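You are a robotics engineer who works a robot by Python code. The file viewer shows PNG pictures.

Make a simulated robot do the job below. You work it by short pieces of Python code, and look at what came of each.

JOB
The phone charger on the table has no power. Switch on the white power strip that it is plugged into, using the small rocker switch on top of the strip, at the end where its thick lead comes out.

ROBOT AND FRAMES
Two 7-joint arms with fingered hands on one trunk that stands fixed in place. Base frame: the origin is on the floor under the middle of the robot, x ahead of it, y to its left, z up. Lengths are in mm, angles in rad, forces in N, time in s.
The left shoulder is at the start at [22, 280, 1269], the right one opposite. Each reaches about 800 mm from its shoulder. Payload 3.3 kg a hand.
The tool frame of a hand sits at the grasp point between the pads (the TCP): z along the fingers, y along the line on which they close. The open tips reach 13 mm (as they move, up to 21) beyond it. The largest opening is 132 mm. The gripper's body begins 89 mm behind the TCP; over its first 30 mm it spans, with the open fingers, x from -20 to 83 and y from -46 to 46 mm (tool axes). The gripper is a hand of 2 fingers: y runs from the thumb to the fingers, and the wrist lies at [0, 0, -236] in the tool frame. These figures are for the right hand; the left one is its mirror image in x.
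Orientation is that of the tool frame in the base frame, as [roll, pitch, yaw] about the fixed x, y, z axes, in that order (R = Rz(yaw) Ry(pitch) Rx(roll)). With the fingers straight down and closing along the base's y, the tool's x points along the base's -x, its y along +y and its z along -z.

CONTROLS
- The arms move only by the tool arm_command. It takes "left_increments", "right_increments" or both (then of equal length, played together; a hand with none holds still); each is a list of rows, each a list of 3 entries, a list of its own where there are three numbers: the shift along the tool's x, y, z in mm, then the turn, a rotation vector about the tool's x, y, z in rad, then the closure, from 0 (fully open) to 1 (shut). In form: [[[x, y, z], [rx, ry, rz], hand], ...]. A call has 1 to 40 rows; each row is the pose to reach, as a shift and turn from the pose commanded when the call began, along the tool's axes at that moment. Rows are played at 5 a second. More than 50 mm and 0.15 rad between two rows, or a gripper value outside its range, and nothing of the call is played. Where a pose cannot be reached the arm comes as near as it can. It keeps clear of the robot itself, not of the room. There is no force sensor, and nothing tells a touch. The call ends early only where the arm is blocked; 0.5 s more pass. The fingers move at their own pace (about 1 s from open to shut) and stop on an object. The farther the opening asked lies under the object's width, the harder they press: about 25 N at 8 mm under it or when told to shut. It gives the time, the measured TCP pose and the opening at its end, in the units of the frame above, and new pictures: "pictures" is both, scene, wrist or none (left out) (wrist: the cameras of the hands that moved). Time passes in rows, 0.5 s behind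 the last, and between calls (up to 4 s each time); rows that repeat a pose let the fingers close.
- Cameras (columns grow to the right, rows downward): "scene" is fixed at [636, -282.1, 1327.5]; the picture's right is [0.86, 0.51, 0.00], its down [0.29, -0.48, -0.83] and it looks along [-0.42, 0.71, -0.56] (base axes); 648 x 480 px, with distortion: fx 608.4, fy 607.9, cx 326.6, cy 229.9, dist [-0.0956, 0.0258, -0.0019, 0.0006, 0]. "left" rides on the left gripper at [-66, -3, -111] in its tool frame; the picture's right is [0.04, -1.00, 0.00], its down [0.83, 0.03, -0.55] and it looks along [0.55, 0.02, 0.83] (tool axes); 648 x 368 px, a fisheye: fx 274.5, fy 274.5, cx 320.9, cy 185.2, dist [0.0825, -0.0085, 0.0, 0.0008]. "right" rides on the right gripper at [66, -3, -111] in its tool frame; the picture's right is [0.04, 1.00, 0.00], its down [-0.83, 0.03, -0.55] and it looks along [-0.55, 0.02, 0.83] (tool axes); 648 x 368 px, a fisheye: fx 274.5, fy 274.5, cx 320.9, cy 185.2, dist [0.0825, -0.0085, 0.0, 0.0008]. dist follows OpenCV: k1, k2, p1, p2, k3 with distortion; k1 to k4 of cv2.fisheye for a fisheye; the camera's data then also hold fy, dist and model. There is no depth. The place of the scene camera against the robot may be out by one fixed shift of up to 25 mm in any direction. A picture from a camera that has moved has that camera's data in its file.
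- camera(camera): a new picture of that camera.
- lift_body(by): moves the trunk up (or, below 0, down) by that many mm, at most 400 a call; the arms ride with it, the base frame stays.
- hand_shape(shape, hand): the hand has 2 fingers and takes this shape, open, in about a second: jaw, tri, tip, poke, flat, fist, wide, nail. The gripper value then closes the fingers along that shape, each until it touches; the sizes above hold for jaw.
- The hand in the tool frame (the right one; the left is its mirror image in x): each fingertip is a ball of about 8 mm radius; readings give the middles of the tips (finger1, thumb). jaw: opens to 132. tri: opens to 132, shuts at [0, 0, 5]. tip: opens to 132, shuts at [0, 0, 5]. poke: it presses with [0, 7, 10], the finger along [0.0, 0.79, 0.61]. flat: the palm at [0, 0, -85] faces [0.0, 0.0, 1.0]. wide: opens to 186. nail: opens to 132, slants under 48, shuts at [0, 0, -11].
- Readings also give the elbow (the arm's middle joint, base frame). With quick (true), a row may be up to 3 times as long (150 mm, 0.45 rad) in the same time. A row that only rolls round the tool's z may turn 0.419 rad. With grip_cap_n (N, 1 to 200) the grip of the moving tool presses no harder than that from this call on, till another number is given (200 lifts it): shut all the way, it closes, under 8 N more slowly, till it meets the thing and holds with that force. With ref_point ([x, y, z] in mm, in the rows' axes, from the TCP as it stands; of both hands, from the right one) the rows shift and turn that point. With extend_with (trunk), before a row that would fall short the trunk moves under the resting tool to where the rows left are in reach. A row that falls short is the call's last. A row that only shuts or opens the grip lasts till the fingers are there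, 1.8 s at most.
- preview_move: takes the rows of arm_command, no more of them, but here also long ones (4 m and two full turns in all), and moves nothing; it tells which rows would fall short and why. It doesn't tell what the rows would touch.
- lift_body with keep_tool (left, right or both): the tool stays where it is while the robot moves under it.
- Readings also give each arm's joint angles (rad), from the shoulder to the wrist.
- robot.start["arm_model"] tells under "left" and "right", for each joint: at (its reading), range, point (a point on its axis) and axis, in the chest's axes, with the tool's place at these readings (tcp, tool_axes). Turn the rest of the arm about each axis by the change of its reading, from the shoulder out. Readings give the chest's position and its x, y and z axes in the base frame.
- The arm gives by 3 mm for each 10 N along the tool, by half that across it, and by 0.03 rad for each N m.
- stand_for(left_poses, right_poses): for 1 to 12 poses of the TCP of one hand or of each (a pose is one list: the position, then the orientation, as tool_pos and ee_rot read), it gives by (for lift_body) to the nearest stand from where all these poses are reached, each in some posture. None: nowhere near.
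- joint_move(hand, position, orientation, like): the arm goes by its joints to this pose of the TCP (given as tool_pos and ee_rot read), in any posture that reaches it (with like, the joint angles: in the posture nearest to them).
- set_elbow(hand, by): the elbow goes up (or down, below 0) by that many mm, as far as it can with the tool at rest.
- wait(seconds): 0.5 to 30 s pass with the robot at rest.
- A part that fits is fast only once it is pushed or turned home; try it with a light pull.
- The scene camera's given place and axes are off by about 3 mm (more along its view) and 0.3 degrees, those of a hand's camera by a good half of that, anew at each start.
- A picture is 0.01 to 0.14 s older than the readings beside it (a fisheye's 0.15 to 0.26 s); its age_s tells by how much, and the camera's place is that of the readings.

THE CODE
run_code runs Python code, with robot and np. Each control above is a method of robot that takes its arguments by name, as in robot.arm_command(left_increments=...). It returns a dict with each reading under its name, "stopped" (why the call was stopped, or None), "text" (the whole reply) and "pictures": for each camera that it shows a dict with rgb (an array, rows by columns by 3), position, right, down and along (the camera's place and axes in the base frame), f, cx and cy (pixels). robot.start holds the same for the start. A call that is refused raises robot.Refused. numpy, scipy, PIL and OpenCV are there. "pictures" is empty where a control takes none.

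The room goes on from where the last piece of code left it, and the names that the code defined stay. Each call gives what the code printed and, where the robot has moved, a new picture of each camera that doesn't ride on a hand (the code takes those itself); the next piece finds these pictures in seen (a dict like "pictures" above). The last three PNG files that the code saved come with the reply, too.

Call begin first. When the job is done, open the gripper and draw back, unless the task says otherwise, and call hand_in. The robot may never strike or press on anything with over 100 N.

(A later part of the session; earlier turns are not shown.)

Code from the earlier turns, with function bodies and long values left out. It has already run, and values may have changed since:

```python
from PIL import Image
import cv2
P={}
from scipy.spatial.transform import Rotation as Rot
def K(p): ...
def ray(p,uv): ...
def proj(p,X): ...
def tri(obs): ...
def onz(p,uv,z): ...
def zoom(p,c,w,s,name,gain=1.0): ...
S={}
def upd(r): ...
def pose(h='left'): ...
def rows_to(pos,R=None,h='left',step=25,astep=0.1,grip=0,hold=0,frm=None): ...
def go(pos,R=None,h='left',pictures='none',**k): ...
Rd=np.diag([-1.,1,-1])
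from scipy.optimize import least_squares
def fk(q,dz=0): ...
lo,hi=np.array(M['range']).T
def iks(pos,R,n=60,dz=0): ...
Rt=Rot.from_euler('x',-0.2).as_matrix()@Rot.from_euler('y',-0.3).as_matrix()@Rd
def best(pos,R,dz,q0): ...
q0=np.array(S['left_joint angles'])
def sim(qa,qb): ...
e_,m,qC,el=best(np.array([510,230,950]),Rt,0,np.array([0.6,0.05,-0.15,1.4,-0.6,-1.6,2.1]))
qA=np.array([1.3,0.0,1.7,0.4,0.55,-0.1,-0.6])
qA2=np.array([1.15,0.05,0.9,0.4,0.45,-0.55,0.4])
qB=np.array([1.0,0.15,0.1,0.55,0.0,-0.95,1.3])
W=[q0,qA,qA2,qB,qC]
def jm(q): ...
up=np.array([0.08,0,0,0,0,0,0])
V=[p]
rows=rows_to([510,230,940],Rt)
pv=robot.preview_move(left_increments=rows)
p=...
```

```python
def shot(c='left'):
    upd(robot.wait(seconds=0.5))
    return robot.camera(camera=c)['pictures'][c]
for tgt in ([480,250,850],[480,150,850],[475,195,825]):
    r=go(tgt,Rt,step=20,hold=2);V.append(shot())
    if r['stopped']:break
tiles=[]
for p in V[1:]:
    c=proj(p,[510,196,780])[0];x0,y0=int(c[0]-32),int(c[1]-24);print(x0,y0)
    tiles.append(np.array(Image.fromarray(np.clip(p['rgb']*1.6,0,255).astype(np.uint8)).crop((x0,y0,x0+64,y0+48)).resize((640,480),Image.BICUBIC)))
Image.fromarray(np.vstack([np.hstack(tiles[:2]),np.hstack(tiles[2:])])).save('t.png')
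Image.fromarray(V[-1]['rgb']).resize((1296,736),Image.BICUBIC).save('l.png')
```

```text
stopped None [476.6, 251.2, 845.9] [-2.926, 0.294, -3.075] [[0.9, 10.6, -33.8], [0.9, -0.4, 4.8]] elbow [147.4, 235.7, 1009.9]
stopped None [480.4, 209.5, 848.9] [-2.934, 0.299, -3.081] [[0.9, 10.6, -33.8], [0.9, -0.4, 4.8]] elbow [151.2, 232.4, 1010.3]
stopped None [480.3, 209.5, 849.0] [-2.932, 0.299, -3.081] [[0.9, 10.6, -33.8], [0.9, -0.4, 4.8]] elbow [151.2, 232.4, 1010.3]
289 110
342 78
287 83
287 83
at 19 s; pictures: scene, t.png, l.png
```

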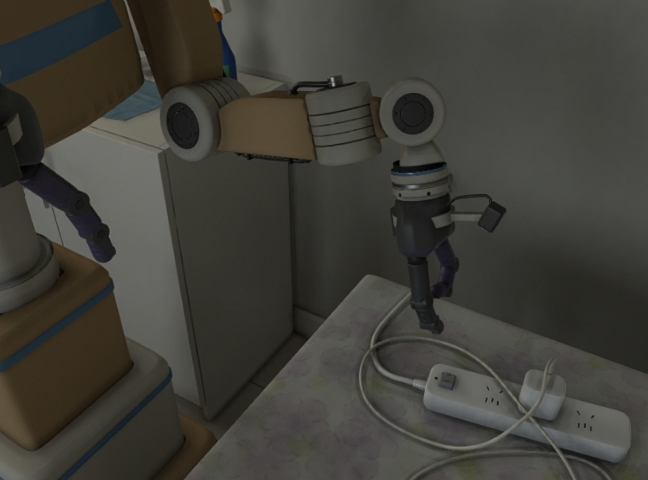

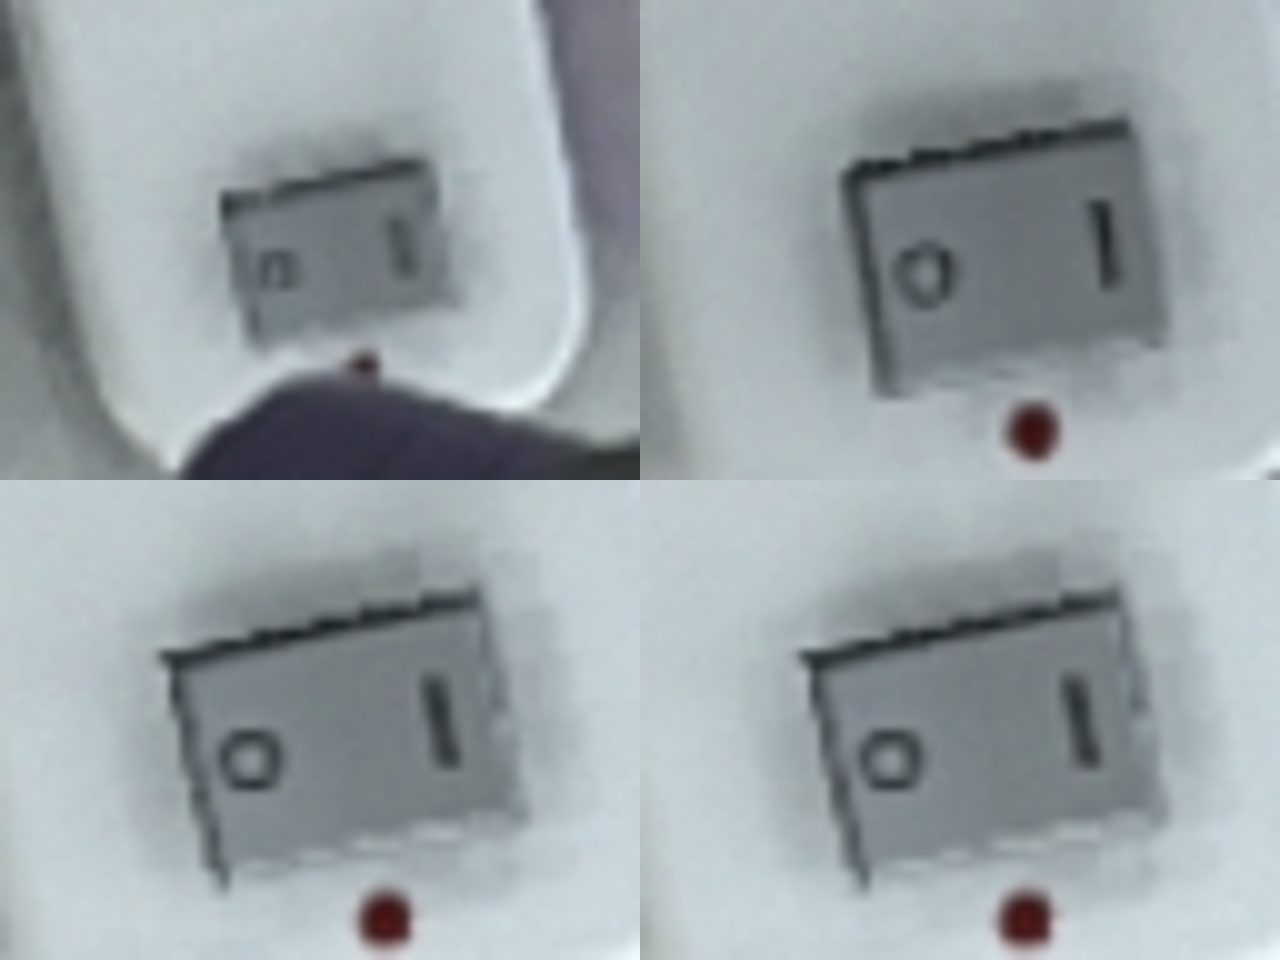

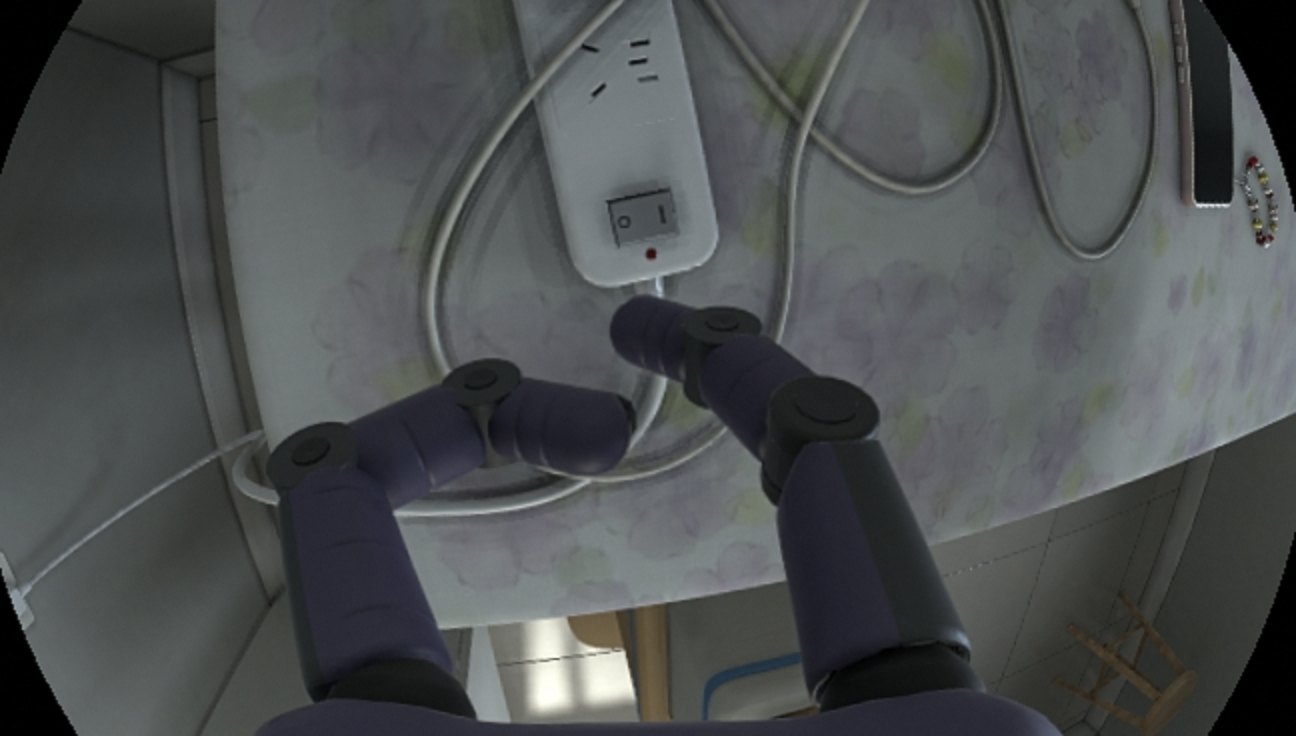

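```python
print(r['text'])
def px(o,x,y): return (o[0]+x/10-0.5,o[1]+y/10-0.5)
O=[(289,110),(342,78),(287,83)]
marks={'I':[(402,247),(1105-640,244),(440,722-480)],'O':[(280,270),(925-640,273),(251,761-480)],'led':[(365,365),(1033-640,432),(385,919-480)]}
for k,v in marks.items():
    obs=[(V[i+1],px(O[i],*v[i])) for i in range(3)]
    print(k,tri(obs))
    ex={'I':[(P['left'],(411+540/14-.5,-4+220/14-.5)),(P['right'],(370+460/12-.5,185+300/12-.5))],
        'O':[(P['left'],(411+405/14-.5,-4+228/14-.5))],
        'led':[(P['left'],(411+474/14-.5,-4+347/14-.5)),(P['right'],(370+492/12-.5,185+210/12-.5))]}[k]
    print('  all',tri(obs+ex))
print(robot.preview_move(left_increments=rows_to([510,185,780],Rt))['text'])
```

```text
clock: 18.4
left_tool_pos: [480.3, 209.5, 849.0]
left_ee_rot: [-2.932, 0.299, -3.081]
left_grip_width: 0.0
left_shape: poke
left_fingertips: [[0.9, 10.6, -33.8], [0.9, -0.4, 4.8]]
left_joint angles: [0.374, -0.168, -0.028, 1.567, 0.522, -1.623, 1.141]
left_elbow: [151.2, 232.4, 1010.3]
left hand out of reach, approached as far as the arm can: row 1 (row 1: the arm would meet the robot's body; short by 15.0 mm and 0.0 rad)
right_tool_pos: [299.2, -131.8, 1049.3]
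right_ee_rot: [-3.14, -0.001, -3.141]
right_grip_width: 131.8
right_shape: jaw
right_fingertips: [[0.3, 73.7, 5.4], [0.2, -74.1, 5.3]]
right_joint angles: [2.122, 0.265, -1.834, 2.135, -1.194, 0.379, 1.871]
right_elbow: [270.6, -329.7, 1410.4]
left joints allow a turn about the tool's z of: [0.175, -1.396]
trunk travel left (down, up): [-550.0, 211.0]
chest position: [6.5, -0.6, 1269.2]
chest axes: [[0.9999, 0.0, -0.014], [0.0, 1.0, 0.0], [0.014, 0.0, 0.9999]]
I (array([510.50366528, 190.79961822, 791.4879275 ]), [0.4355924976747251, 0.1719046884514842, 0.3074989871129253])
  all (array([510.21390257, 189.61712795, 786.49251289]), [0.3728988223021295, 1.2146908488947243, 0.04443059630082401, 0.3802105252763168, 1.009005027834015])
O (array([508.49706642, 203.057126  , 788.24840436]), [0.40944375795667, 0.17235578812130678, 0.3299644690000867])
  all (array([508.36689241, 202.39018472, 783.9609381 ]), [0.1574483232009692, 1.098935818605003, 0.2403161061112902, 0.9938634744440591])
led (array([497.28639677, 193.8013691 , 785.38964668]), [0.7540963094377415, 0.36504917857732166, 0.4370351611256485])
  all (array([496.83992758, 193.07585423, 781.3000541 ]), [0.5871448983218223, 1.2133455516384715, 0.305612940373739, 0.7170320075281061, 0.6385089226642202])
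left hand would fall short: row 1, 2, 3, 4 (row 1: the arm would meet the robot's body; short by 19.0 mm and 0.0 rad; another posture of the arm reaches the last pose; with extend_with the robot looks for a place from which the rows are in reach)
left fingertips at the last pose, as now bent (base frame): [[499.0, 202.0, 808.0], [510.0, 184.0, 775.0]]
at 19 s; pictures: scene
```

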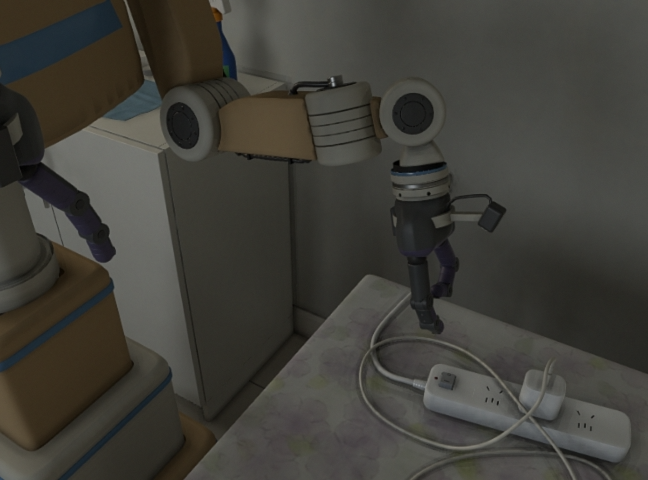

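```python
r=go([490,230,900],Rt,step=20,hold=1)
def ik_j2(pos,R,j2,q0):
    def f(q):
        p,Rr,_=fk(q);return np.r_[(p-pos)/10,10*Rot.from_matrix(Rr@R.T).as_rotvec(),3*(q[1]-j2)]
    s=least_squares(f,q0,bounds=(lo,hi));return s.x,s.cost
qn=np.array(S['left_joint angles'])
for pos in ([490,220,890],[510,187,830],[510,187,780]):
  for j2 in (0.0,0.1,0.2):
    q,c=ik_j2(np.array(pos),Rt,j2,qn);print(pos,q.round(2),round(c,4),fk(q)[2][3].round())
```

```text
stopped None [490.3, 229.8, 900.7] [-2.932, 0.299, -3.081] [[0.9, 10.6, -33.8], [0.9, -0.4, 4.8]] elbow [175.5, 259.5, 1024.8]
[490, 220, 890] [ 0.62 -0.01 -0.36  1.38  1.47 -1.85  0.52] 0.0001 [ 211.  267. 1047.]
[490, 220, 890] [ 0.62  0.   -0.37  1.38  1.47 -1.86  0.53] 0.0468 [ 211.  269. 1047.]
[490, 220, 890] [ 0.62  0.01 -0.38  1.38  1.47 -1.87  0.55] 0.1772 [ 212.  271. 1047.]
[510, 187, 830] [ 0.56 -0.    0.05  1.19 -0.98 -1.35  2.55] 0.0 [ 199.  280. 1037.]
[510, 187, 830] [ 0.63  0.1  -0.11  1.13 -1.14 -1.22  2.83] 0.0 [ 214.  305. 1050.]
[510, 187, 830] [ 0.69  0.18 -0.28  1.11 -1.2  -1.09  3.  ] 0.0023 [ 223.  323. 1062.]
[510, 187, 780] [ 0.5  -0.   -0.03  1.09 -0.6  -1.22  2.23] 0.0 [ 184.  278. 1026.]
[510, 187, 780] [ 0.57  0.1  -0.19  1.03 -0.8  -1.1   2.54] 0.0 [ 199.  303. 1038.]
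[510, 187, 780] [ 0.66  0.2  -0.42  0.99 -0.93 -0.94  2.83] 0.0 [ 216.  325. 1056.]
at 20 s; pictures: scene
```

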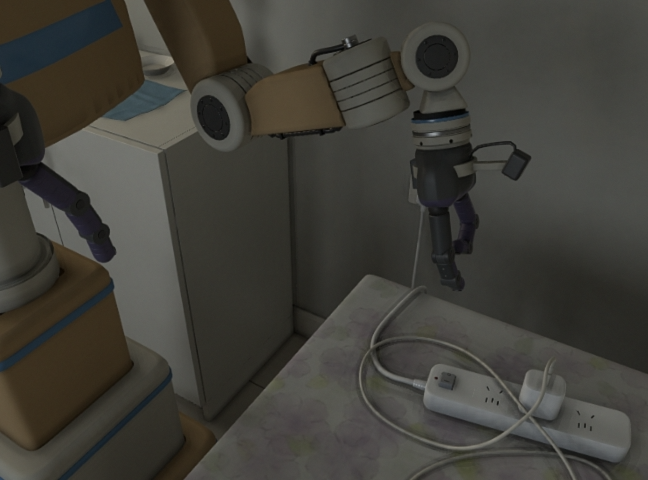

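```python
for rx,ry in ((-0.3,-0.3),(-0.38,-0.3),(-0.38,-0.2),(-0.45,-0.25)):
    R=Rot.from_euler('x',rx).as_matrix()@Rot.from_euler('y',ry).as_matrix()@Rd
    p0,R0=pose()
    a=rows_to([505,215,860],R)
    rv=a[-1][1]
    for pos in ([508,200,845],[510,187,830],[510,187,810],[510,187,790],[510,182,775]):
        a.append([(R0.T@(np.array(pos)-p0)).tolist(),rv,0])
    print(rx,ry,robot.preview_move(left_increments=a)['text'])
```

```text
-0.3 -0.3 left hand would fall short: row 2, 3, 4, 5, 6, 7 (row 2: the arm would meet the robot's body; short by 10.0 mm and 0.017 rad; another posture of the arm reaches the last pose; with extend_with the robot looks for a place from which the rows are in reach)
left fingertips at the last pose, as now bent (base frame): [[498.0, 202.0, 801.0], [509.0, 181.0, 769.0]]
-0.38 -0.3 left hand would fall short: row 2, 3, 4, 5, 6, 7 (row 2: the arm would meet the robot's body; short by 18.0 mm and 0.07 rad; another posture of the arm reaches the last pose; with extend_with the robot looks for a place from which the rows are in reach)
left fingertips at the last pose, as now bent (base frame): [[498.0, 204.0, 799.0], [509.0, 180.0, 770.0]]
-0.38 -0.2 left hand would fall short: row 4, 5, 6, 7, 8 (row 4: the arm would meet the robot's body; short by 13.0 mm and 0.0 rad; another posture of the arm reaches the last pose; with extend_with the robot looks for a place from which the rows are in reach)
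left fingertips at the last pose, as now bent (base frame): [[501.0, 204.0, 800.0], [508.0, 180.0, 769.0]]
-0.45 -0.25 left hand would fall short: row 4, 5, 6, 7, 8 (row 4: the arm would meet the robot's body; short by 20.0 mm and 0.0 rad; another posture of the arm reaches the last pose; with extend_with the robot looks for a place from which the rows are in reach)
left fingertips at the last pose, as now bent (base frame): [[499.0, 206.0, 798.0], [509.0, 180.0, 770.0]]
at 20 s; pictures: scene
```

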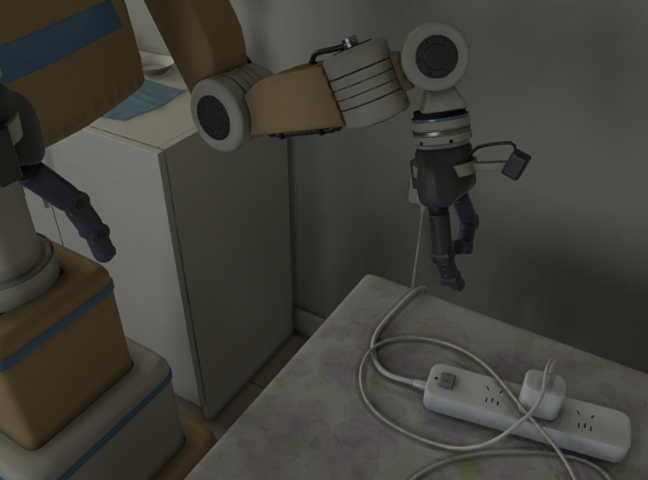

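```python
Rp=Rot.from_euler('x',-0.28).as_matrix()@Rot.from_euler('y',-0.3).as_matrix()@Rd
qn=np.array(S['left_joint angles']);print(qn)
qs=np.array([0.56,0.0,0.05,1.19,-0.8,-1.35,2.4])
for pos in ([500,200,850],[510,187,810],[510,187,780]):
  for j2 in (0.04,0.1):
    q,c=ik_j2(np.array(pos),Rp,j2,qs);print(pos,q.round(2),round(c,4),fk(q)[2][3].round())
qg,c=ik_j2(np.array([500,200,850]),Rp,0.07,qs);print(qg.round(2))
sim(qn,qg)
for s in np.linspace(0,1,5): print(fk(qn+(qg-qn)*s)[0].round(),fk(qn+(qg-qn)*s)[1][:,2].round(2))
```

```text
[ 0.471 -0.065 -0.101  1.63   0.646 -1.806  1.107]
[500, 200, 850] [ 0.61  0.04  0.17  1.18 -1.39 -1.31  2.86] 0.0 [ 210.  295. 1046.]
[500, 200, 850] [ 0.63  0.1   0.06  1.17 -1.41 -1.22  2.96] 0.0 [ 213.  310. 1051.]
[510, 187, 810] [ 0.56  0.04  0.05  1.11 -0.97 -1.21  2.53] 0.0 [ 197.  292. 1036.]
[510, 187, 810] [ 0.59  0.1  -0.05  1.08 -1.04 -1.13  2.68] 0.0 [ 204.  306. 1042.]
[510, 187, 780] [ 0.53  0.04  0.01  1.03 -0.78 -1.13  2.37] 0.0 [ 191.  291. 1031.]
[510, 187, 780] [ 0.56  0.1  -0.1   1.   -0.86 -1.05  2.52] 0.0 [ 198.  305. 1038.]
[ 0.62  0.07  0.12  1.18 -1.4  -1.27  2.91]
from [487. 228. 904.] to [500. 200. 850.] dev 63 sink 0 box [487. 200. 850.] [546. 258. 904.] elbow [ 177.  257. 1022.] [ 212.  303. 1048.]
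[487. 228. 904.] [ 0.3  -0.19 -0.93]
[520. 256. 895.] [ 0.34 -0.04 -0.94]
[544. 254. 885.] [ 0.39 -0.01 -0.92]
[541. 229. 868.] [ 0.39 -0.1  -0.91]
[500. 200. 850.] [ 0.3  -0.26 -0.92]
at 20 s; pictures: none, as the robot has not moved
```

```python
r=upd(robot.lift_body(by=70));print(r['stopped'],r['left_tool_pos'],r['left_joint angles'],r['chest position'])
qn=np.array(S['left_joint angles'])
for pos in ([510,187,810],[510,187,780]):
    q,c=ik_j2(np.array(pos),Rp,0.04,qs);print(pos,q.round(2),round(c,4),fk(q)[2][3].round())
qg,c=ik_j2(np.array([495,200,870]),Rp,0.03,qs);print(qg.round(2),c)
sim(qn,qg)
for s in np.linspace(0,1,5): print(fk(qn+(qg-qn)*s)[0].round(),fk(qn+(qg-qn)*s)[1][:,2].round(2))
```

```text
None [487.9, 230.8, 969.7] [0.466, -0.063, -0.106, 1.625, 0.661, -1.808, 1.094] [5.8, -0.8, 1337.2]
[510, 187, 810] [ 0.54  0.04 -0.04  0.86 -0.6  -0.99  2.21] 0.0 [ 193.  289. 1102.]
[510, 187, 780] [ 0.59  0.04 -0.09  0.65 -0.51 -0.84  2.13] 0.0 [ 206.  287. 1112.]
[ 0.48  0.03  0.13  1.17 -0.98 -1.24  2.47] 1.5447093671916369e-25
from [485. 227. 971.] to [495. 200. 870.] dev 55 sink 0 box [485. 200. 870.] [526. 260. 971.] elbow [ 176.  257. 1091.] [ 181.  290. 1094.]
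[485. 227. 971.] [ 0.3  -0.19 -0.93]
[507. 256. 947.] [ 0.31 -0.05 -0.95]
[523. 258. 922.] [ 0.34 -0.02 -0.94]
[523. 237. 895.] [ 0.35 -0.1  -0.93]
[495. 200. 870.] [ 0.3  -0.26 -0.92]
at 21 s; pictures: scene
```

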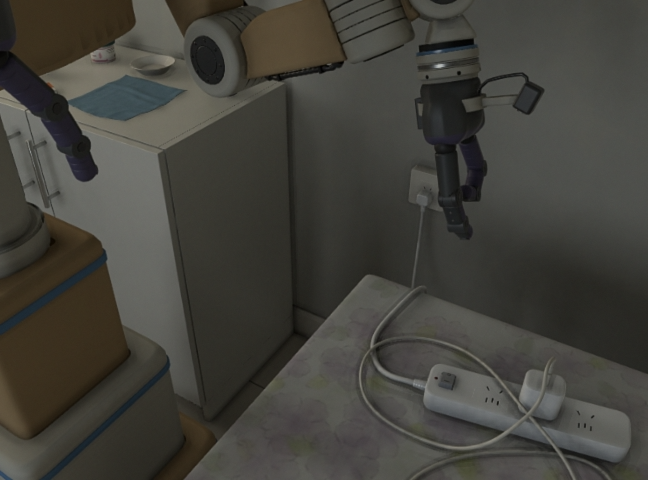

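```python
jm(qg)
print(S['left_ee_rot'],Rot.from_matrix(Rp).as_euler('xyz'))
print(robot.preview_move(left_increments=rows_to([510,184,778],Rp,step=10))['text'])
print(robot.preview_move(left_increments=rows_to([480,140,840],Rp,step=10))['text'])
```

```text
None [494.7, 199.4, 870.3] [0.457, -0.003, 0.166, 1.222, -0.948, -1.279, 2.419] [173.3, 284.6, 1090.1] [5.7, -0.6, 1337.3]
[-2.85, 0.29, -3.052] [-2.84922056  0.28797511 -3.05631317]
every row is in reach
left fingertips at the last pose, as now bent (base frame): [[500.0, 204.0, 805.0], [512.0, 183.0, 773.0]]
every row is in reach
left fingertips at the last pose, as now bent (base frame): [[470.0, 160.0, 867.0], [481.0, 139.0, 835.0]]
at 24 s; pictures: scene
```

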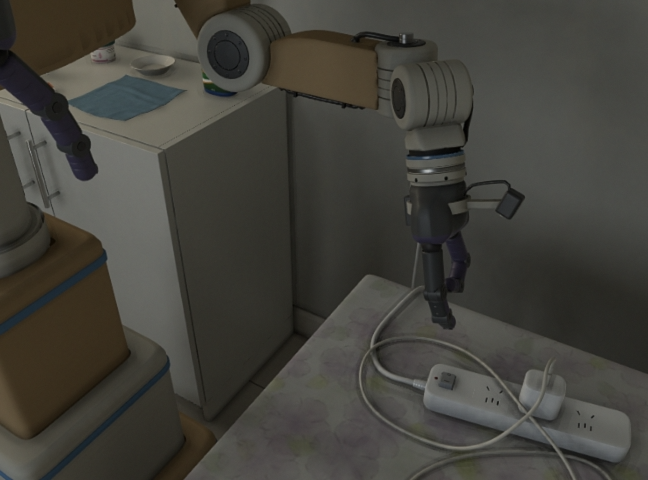

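```python
V2=[]
for tgt in ([480,145,840],[478,245,835],[455,195,825],[488,190,820]):
    r=go(tgt,Rp,step=15,hold=2);V2.append(shot())
    if r['stopped'] or 'out of reach' in r['text']:print(r['text']);break
def tilesof(Vs,name,X=[508,196,785]):
    tiles=[];O=[]
    for p in Vs:
        c=proj(p,X)[0];x0,y0=int(c[0]-32),int(c[1]-24);O.append((x0,y0))
        tiles.append(np.array(Image.fromarray(np.clip(p['rgb']*1.6,0,255).astype(np.uint8)).crop((x0,y0,x0+64,y0+48)).resize((640,480),Image.BICUBIC)))
    while len(tiles)<4:tiles.append(tiles[0]*0)
    Image.fromarray(np.vstack([np.hstack(tiles[:2]),np.hstack(tiles[2:])])).save(name);return O
O2=tilesof(V2,'t.png');print(O2)
Image.fromarray(V2[-1]['rgb']).resize((1296,736),Image.BICUBIC).save('l.png')
```

```text
stopped None [482.8, 145.7, 840.3] [-2.851, 0.286, -3.065] [[0.9, 10.6, -33.8], [0.9, -0.4, 4.8]] elbow [159.4, 273.6, 1081.5]
stopped None [473.1, 245.7, 835.5] [-2.85, 0.288, -3.053] [[0.9, 10.6, -33.8], [0.9, -0.4, 4.8]] elbow [153.5, 313.5, 1081.9]
stopped None [456.2, 193.8, 823.2] [-2.85, 0.288, -3.053] [[0.9, 10.6, -33.8], [0.9, -0.4, 4.8]] elbow [133.8, 293.4, 1069.8]
stopped None [489.3, 189.3, 819.7] [-2.849, 0.284, -3.064] [[0.9, 10.6, -33.8], [0.9, -0.4, 4.8]] elbow [166.3, 293.0, 1086.4]
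[(185, 95), (338, 76), (265, 47), (259, 102)]
at 31 s; pictures: scene, t.png, l.png
```

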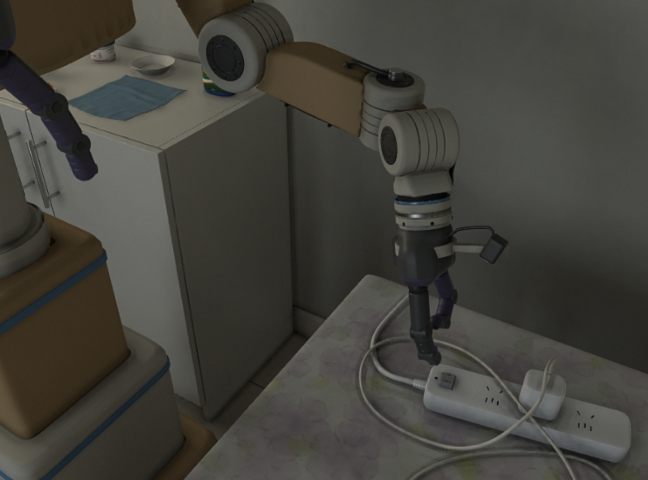

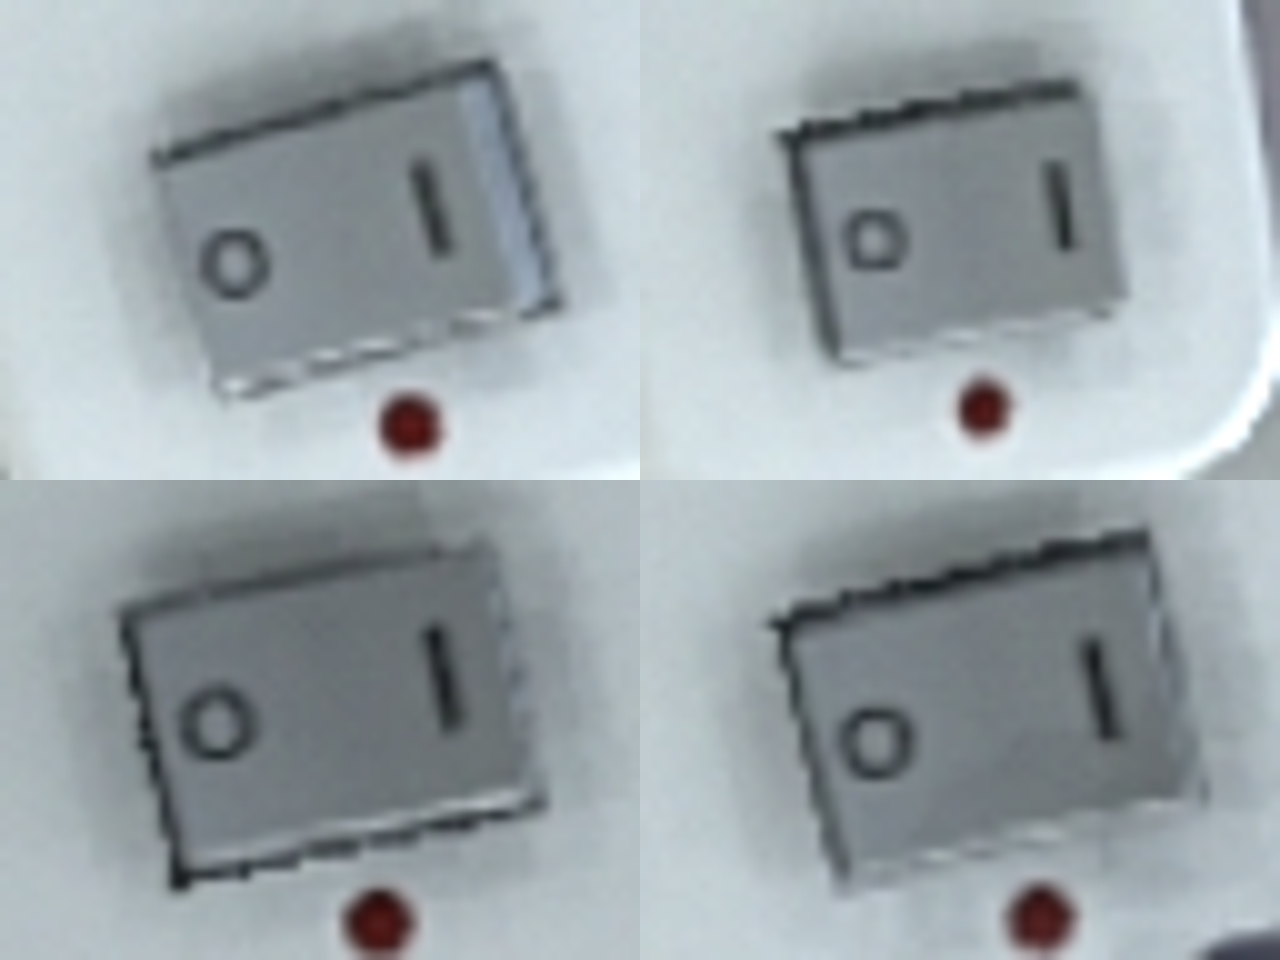

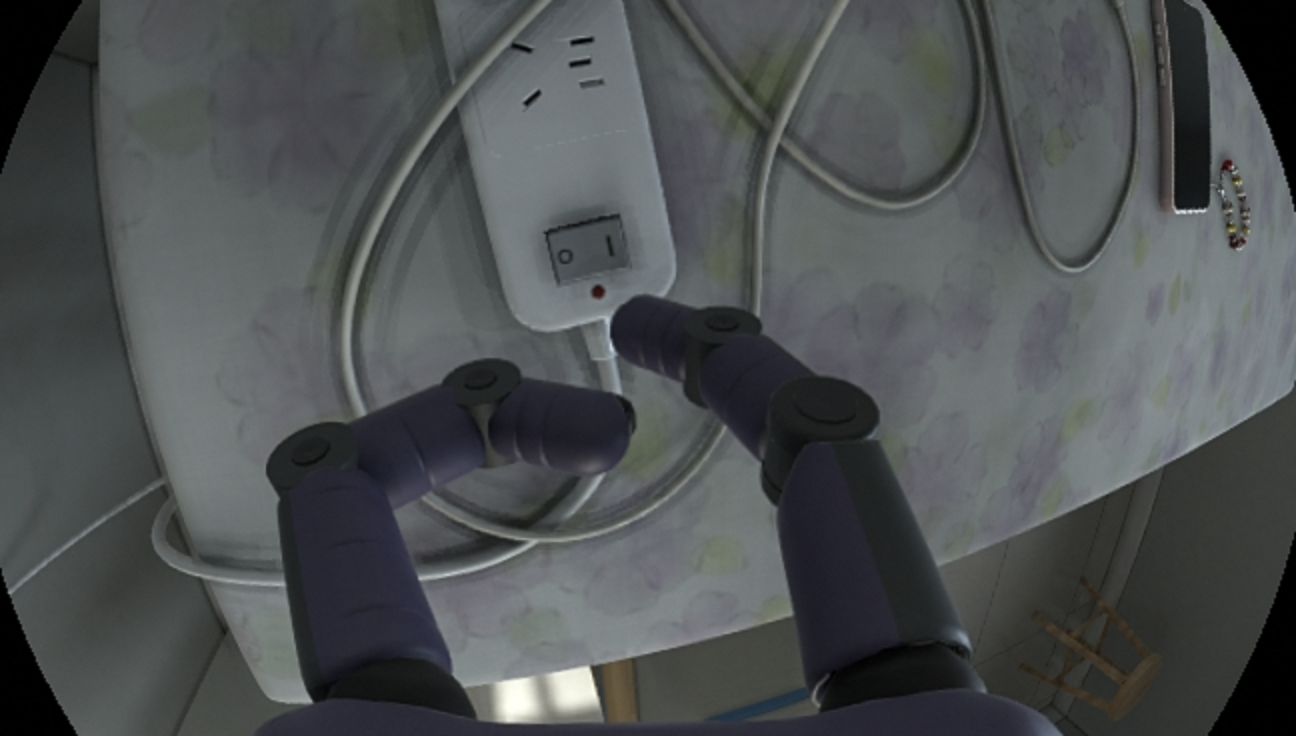

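```python
m2={'I':[(432,209),(1060-640,206),(443,679-480),(1101-640,690-480)],'O':[(235,264),(875-640,240),(218,723-480),(877-640,743-480)],'led':[(410,426),(984-640,408),(379,922-480),(1040-640,917-480)]}
X={}
for k,v in m2.items():
    X[k],res=tri([(V2[i],px(O2[i],*v[i])) for i in range(4)]);print(k,X[k].round(1),np.round(res,2))
def tip():
    p,R=pose();return p+R@np.array(S['left_fingertips'][1])
print('tip',tip(),proj(V2[-1],tip())*2+0.5)
im=cv2.resize(np.clip(V2[-1]['rgb']*1.8,0,255).astype(np.uint8),None,fx=8,fy=8,interpolation=cv2.INTER_CUBIC)
o,d=np.array(V2[-1]['position']),tip()-V2[-1]['position'];d/=np.linalg.norm(d)
a=np.cross(d,[0,0,1.]);a/=np.linalg.norm(a);b=np.cross(d,a)
for t in np.linspace(0,6.28,40):
    u=(proj(V2[-1],tip()+8*(np.cos(t)*a+np.sin(t)*b))[0]+.5)*8;cv2.circle(im,(int(u[0]),int(u[1])),2,(255,255,0),-1)
Image.fromarray(im[100*8:210*8,260*8:400*8]).save('t.png')
```

```text
I [510.2 189.1 786. ] [0.29 0.73 0.36 0.89]
O [508.1 202.  783.8] [0.31 0.72 0.5  0.93]
led [496.5 192.4 780.4] [0.32 0.57 0.5  0.75]
tip [489.82763059 187.67718951 815.04329834] [[642.26596085 332.00000343]]
at 31 s; pictures: t.png
```

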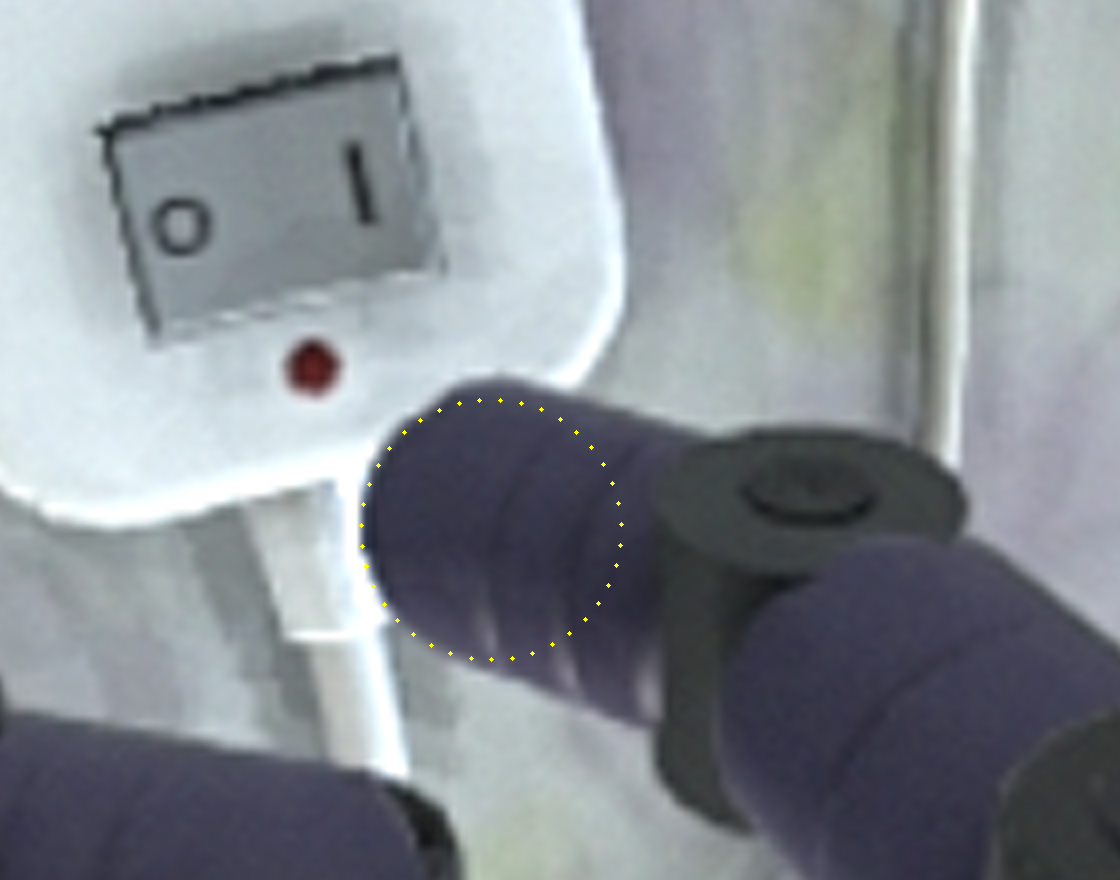

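```python
def tipgo(T,step=8,hold=2):
    p,R=pose();r=go(p+np.array(T)-tip(),None,step=step,hold=hold)
    if r['stopped'] or 'out of reach' in r['text']:print(r['text'])
    print('tip',tip().round(1));return r
tipgo([510.3,188.7,815])
tipgo([510.3,188.7,802],step=5)
def look():
    p=shot();s=robot.camera(camera='scene')['pictures']['scene']
    zoom(p,(321,160),64,7,'l.png',1.7);zoom(s,(446,372),40,10,'s.png',1.9);print('tip',tip().round(1),S['left_fingertips']);return p,s
_=look()
```

```text
stopped None [509.6, 190.6, 818.5] [-2.851, 0.284, -3.064] [[0.9, 10.6, -33.8], [0.9, -0.4, 4.8]] elbow [186.6, 290.1, 1099.7]
tip [510.1 188.9 813.9]
stopped None [510.6, 189.5, 807.0] [-2.851, 0.284, -3.064] [[0.9, 10.6, -33.8], [0.9, -0.4, 4.8]] elbow [191.5, 292.8, 1098.4]
tip [511.1 187.8 802.4]
l.png origin 257 112 scale 7
s.png origin 406 342 scale 10
tip [511.  187.8 802.4] [[0.9, 10.6, -33.8], [0.9, -0.4, 4.8]]
at 34 s; pictures: scene, l.png, s.png
```

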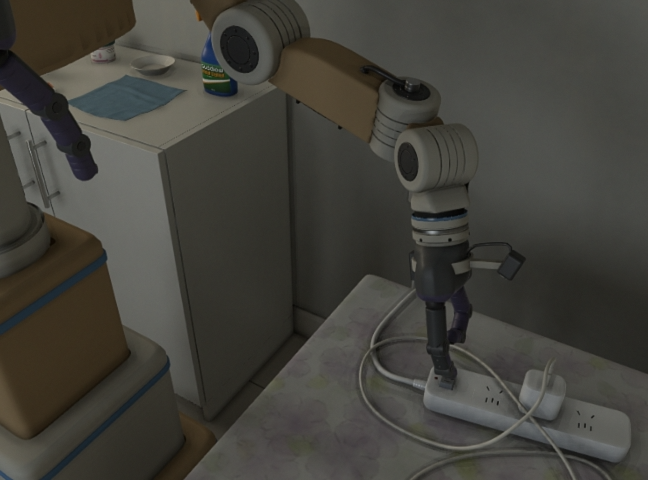

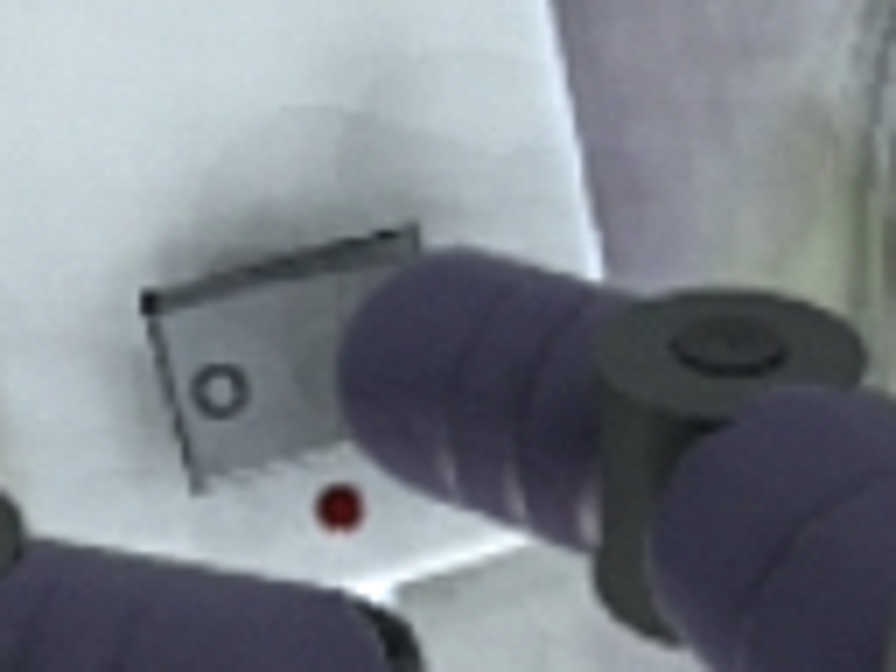

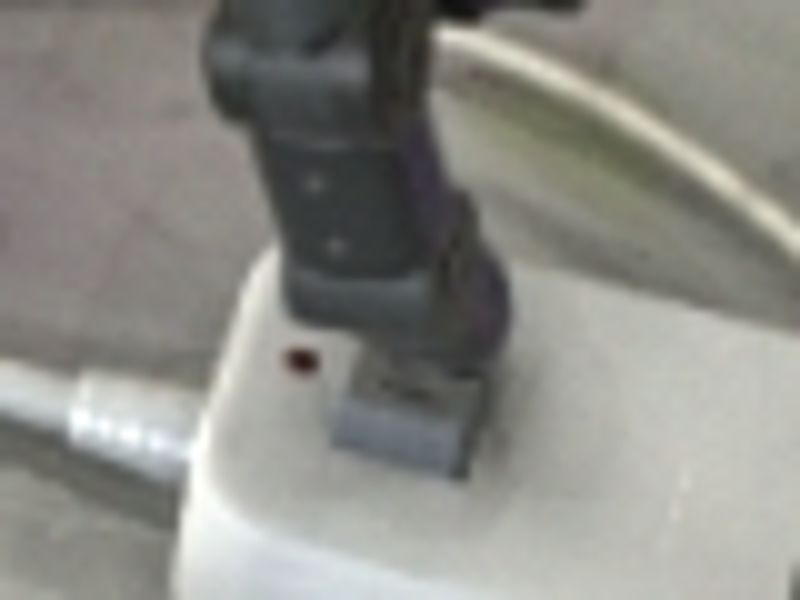

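```python
tipgo([510.3,188.7,796],step=2.5)
tipgo([510.3,188.7,791],step=1.2)
_=look()
```

```text
stopped None [508.7, 191.3, 802.0] [-2.851, 0.286, -3.064] [[0.9, 10.6, -33.8], [0.1, 0.7, 4.3]] elbow [193.4, 290.9, 1100.6]
tip [509.9 190.8 797.8]
stopped None [510.1, 188.2, 796.8] [-2.849, 0.288, -3.062] [[0.9, 10.6, -33.8], [1.0, 1.5, 4.3]] elbow [193.4, 294.1, 1105.3]
tip [510.4 188.4 792.2]
l.png origin 257 112 scale 7
s.png origin 406 342 scale 10
tip [510.6 188.3 792.5] [[0.9, 10.6, -33.8], [1.0, 1.5, 4.3]]
at 37 s; pictures: scene, l.png, s.png
```

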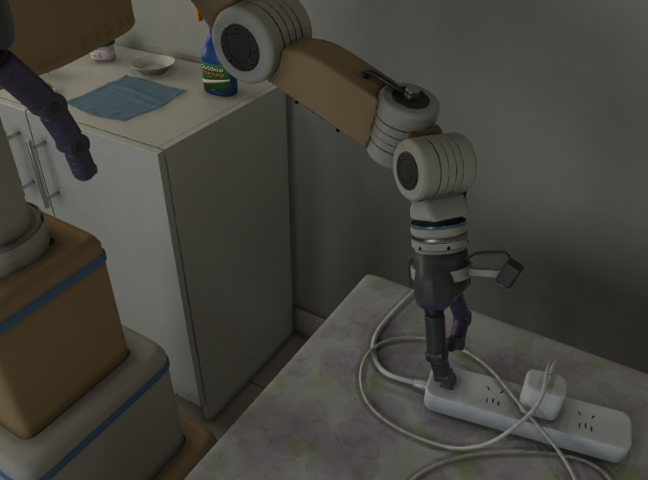

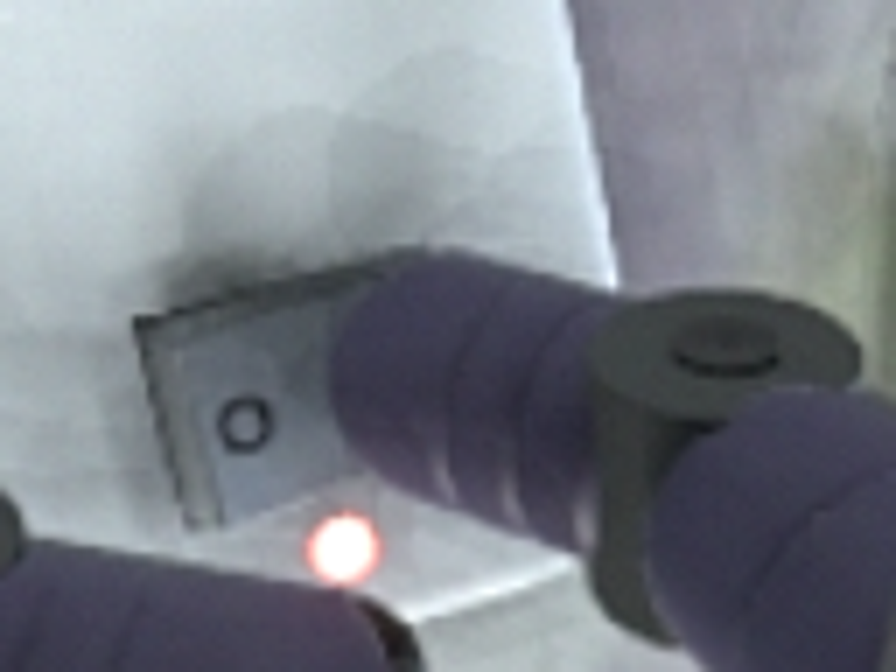

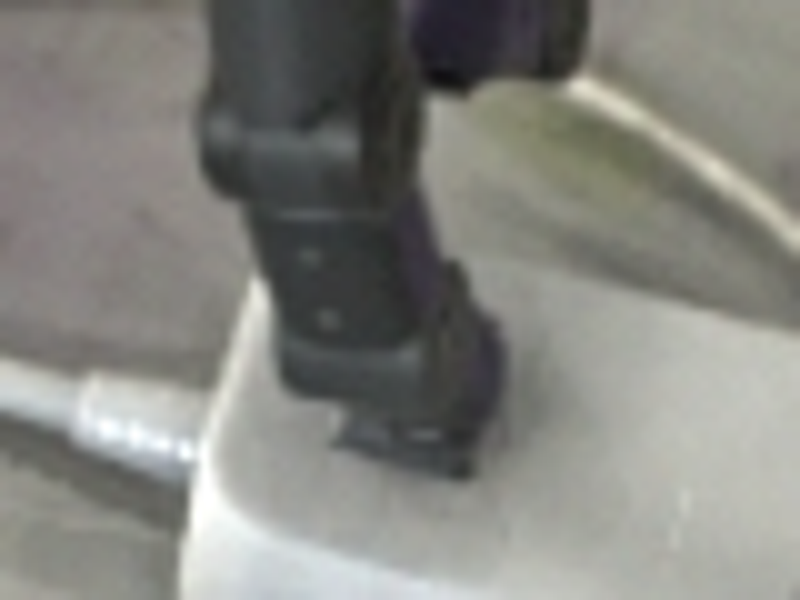

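```python
t=tip();tipgo(t+[0,0,35],step=6)
tipgo([482,195,840],step=12)
upd(robot.wait(seconds=2))
p=shot();s=robot.camera(camera='scene')['pictures']['scene']
zoom(p,proj(p,[508,196,785])[0],64,7,'l.png',1.6);zoom(s,(446,378),40,10,'s.png',1.8)
```

```text
stopped None [509.0, 190.7, 831.7] [-2.849, 0.286, -3.063] [[0.9, 10.6, -33.8], [0.0, 0.1, 4.5]] elbow [188.9, 293.3, 1095.4]
tip [510.3 189.6 827.5]
stopped None [479.0, 196.9, 842.1] [-2.851, 0.286, -3.061] [[0.9, 10.6, -33.8], [0.0, 0.1, 4.5]] elbow [158.8, 291.8, 1081.2]
tip [480.3 195.8 837.9]
l.png origin 234 61 scale 7
s.png origin 406 348 scale 10
at 43 s; pictures: scene, l.png, s.png
```

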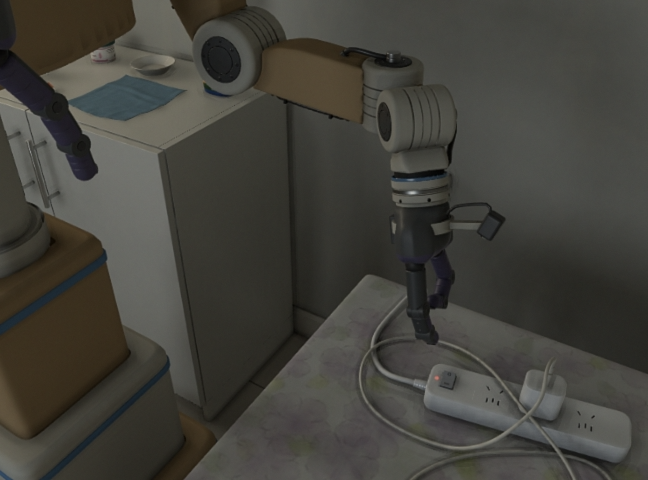

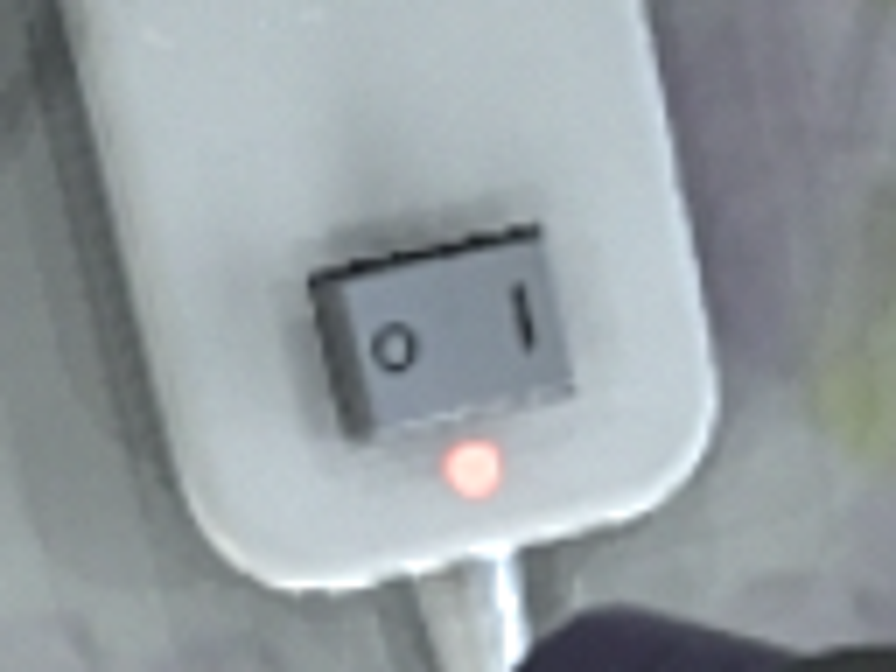

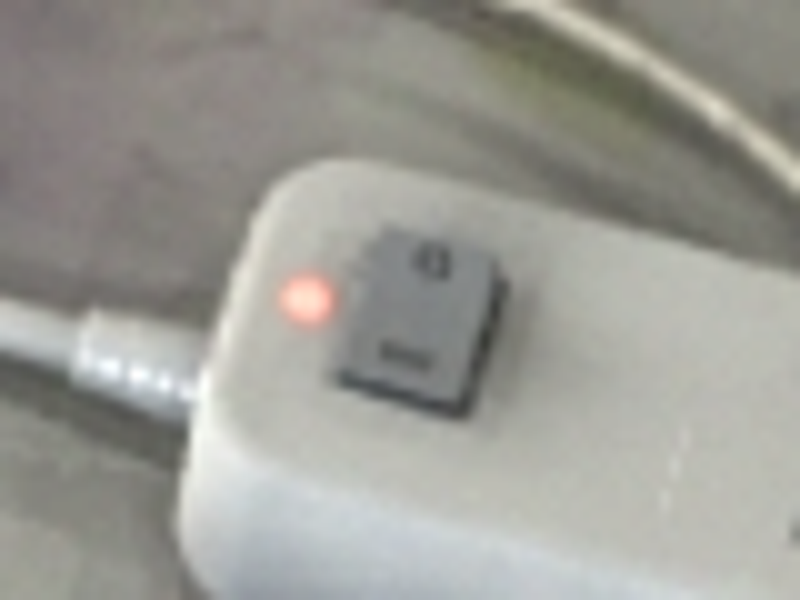

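```python
go([470,240,890],step=20,hold=1)
r=upd(robot.lift_body(by=100));print(r['stopped'],r['left_tool_pos'])
r=upd(robot.hand_shape(shape='jaw',hand='left'));upd(robot.wait(seconds=2));print(S['left_grip_width'],S['left_tool_pos'],S['right_tool_pos'])
s=robot.camera(camera='scene')['pictures']['scene'];p=robot.camera(camera='left')['pictures']['left']
both=np.vstack([P['scene']['rgb'][260:480,330:648],s['rgb'][260:480,330:648]])
Image.fromarray(np.clip(both*1.6,0,255).astype(np.uint8)).resize((795,1100),Image.BICUBIC).save('s.png')
Image.fromarray(p['rgb']).resize((1296,736),Image.BICUBIC).save('l.png')
```

```text
stopped None [471.0, 240.7, 890.7] [-2.85, 0.288, -3.062] [[0.9, 10.6, -33.8], [0.0, 0.1, 4.5]] elbow [171.4, 270.1, 1086.8]
None [471.8, 239.7, 989.4]
132.0 [471.2, 238.4, 988.2] [298.6, -130.5, 1220.9]
at 49 s; pictures: scene, s.png, l.png
```

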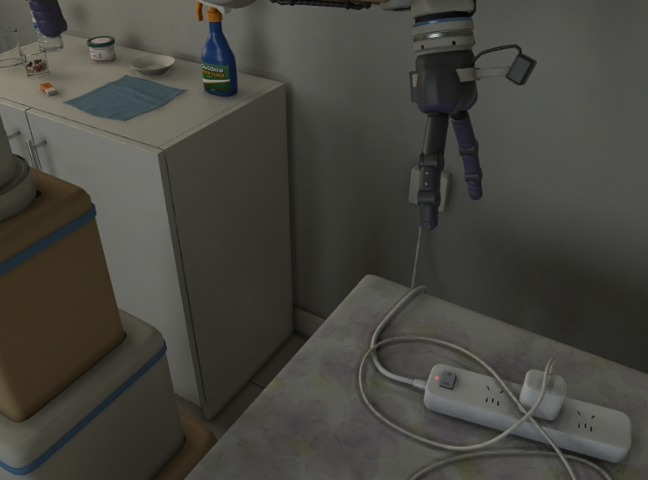

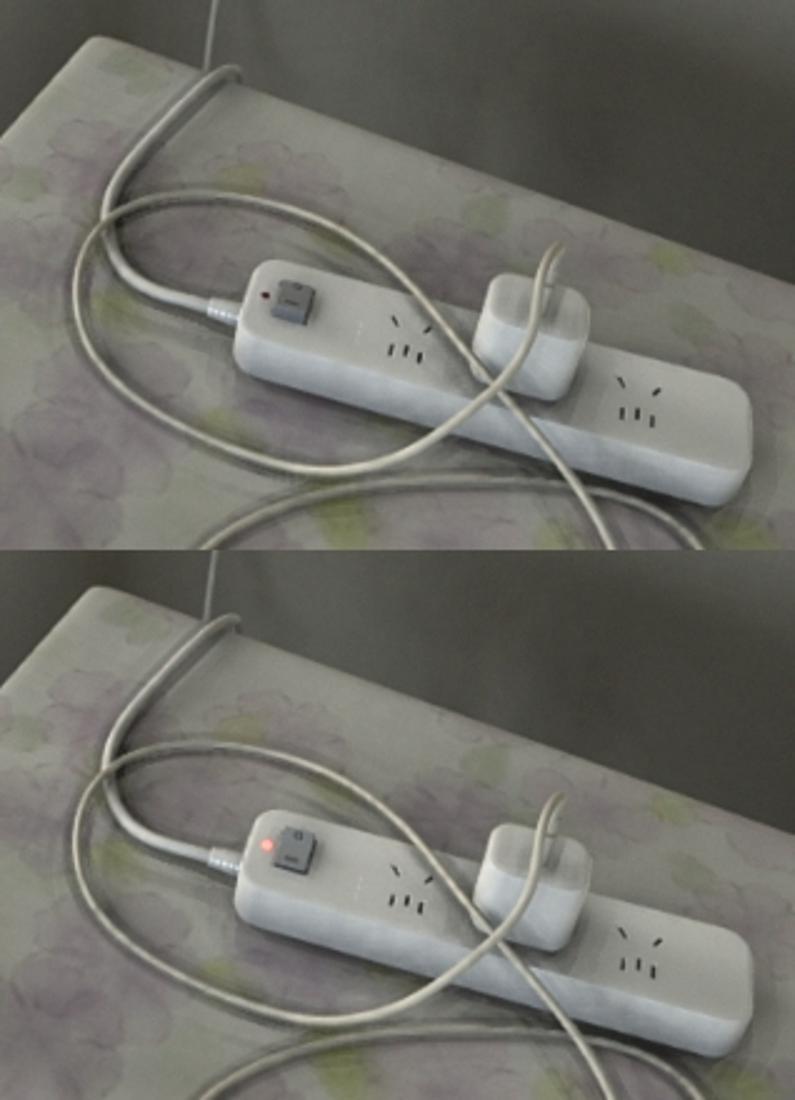

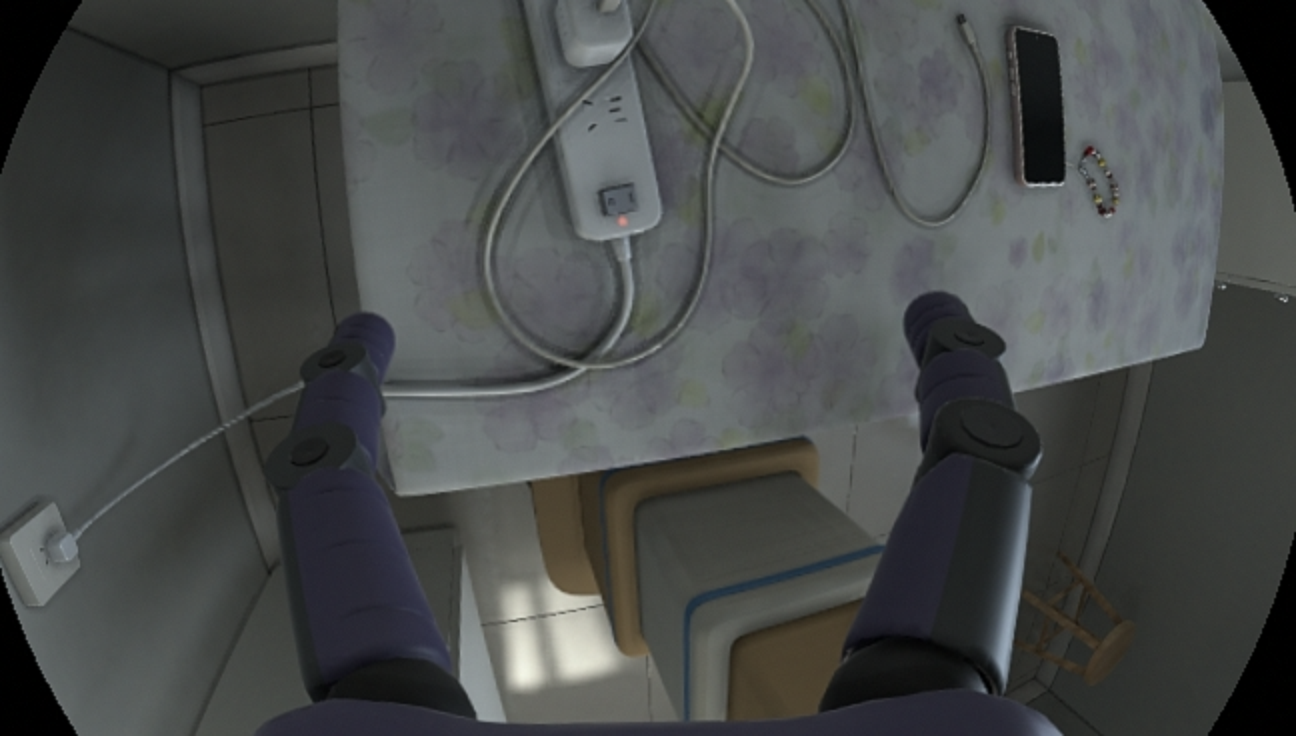

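Request:
hand_in()

```text
Handed in.
```

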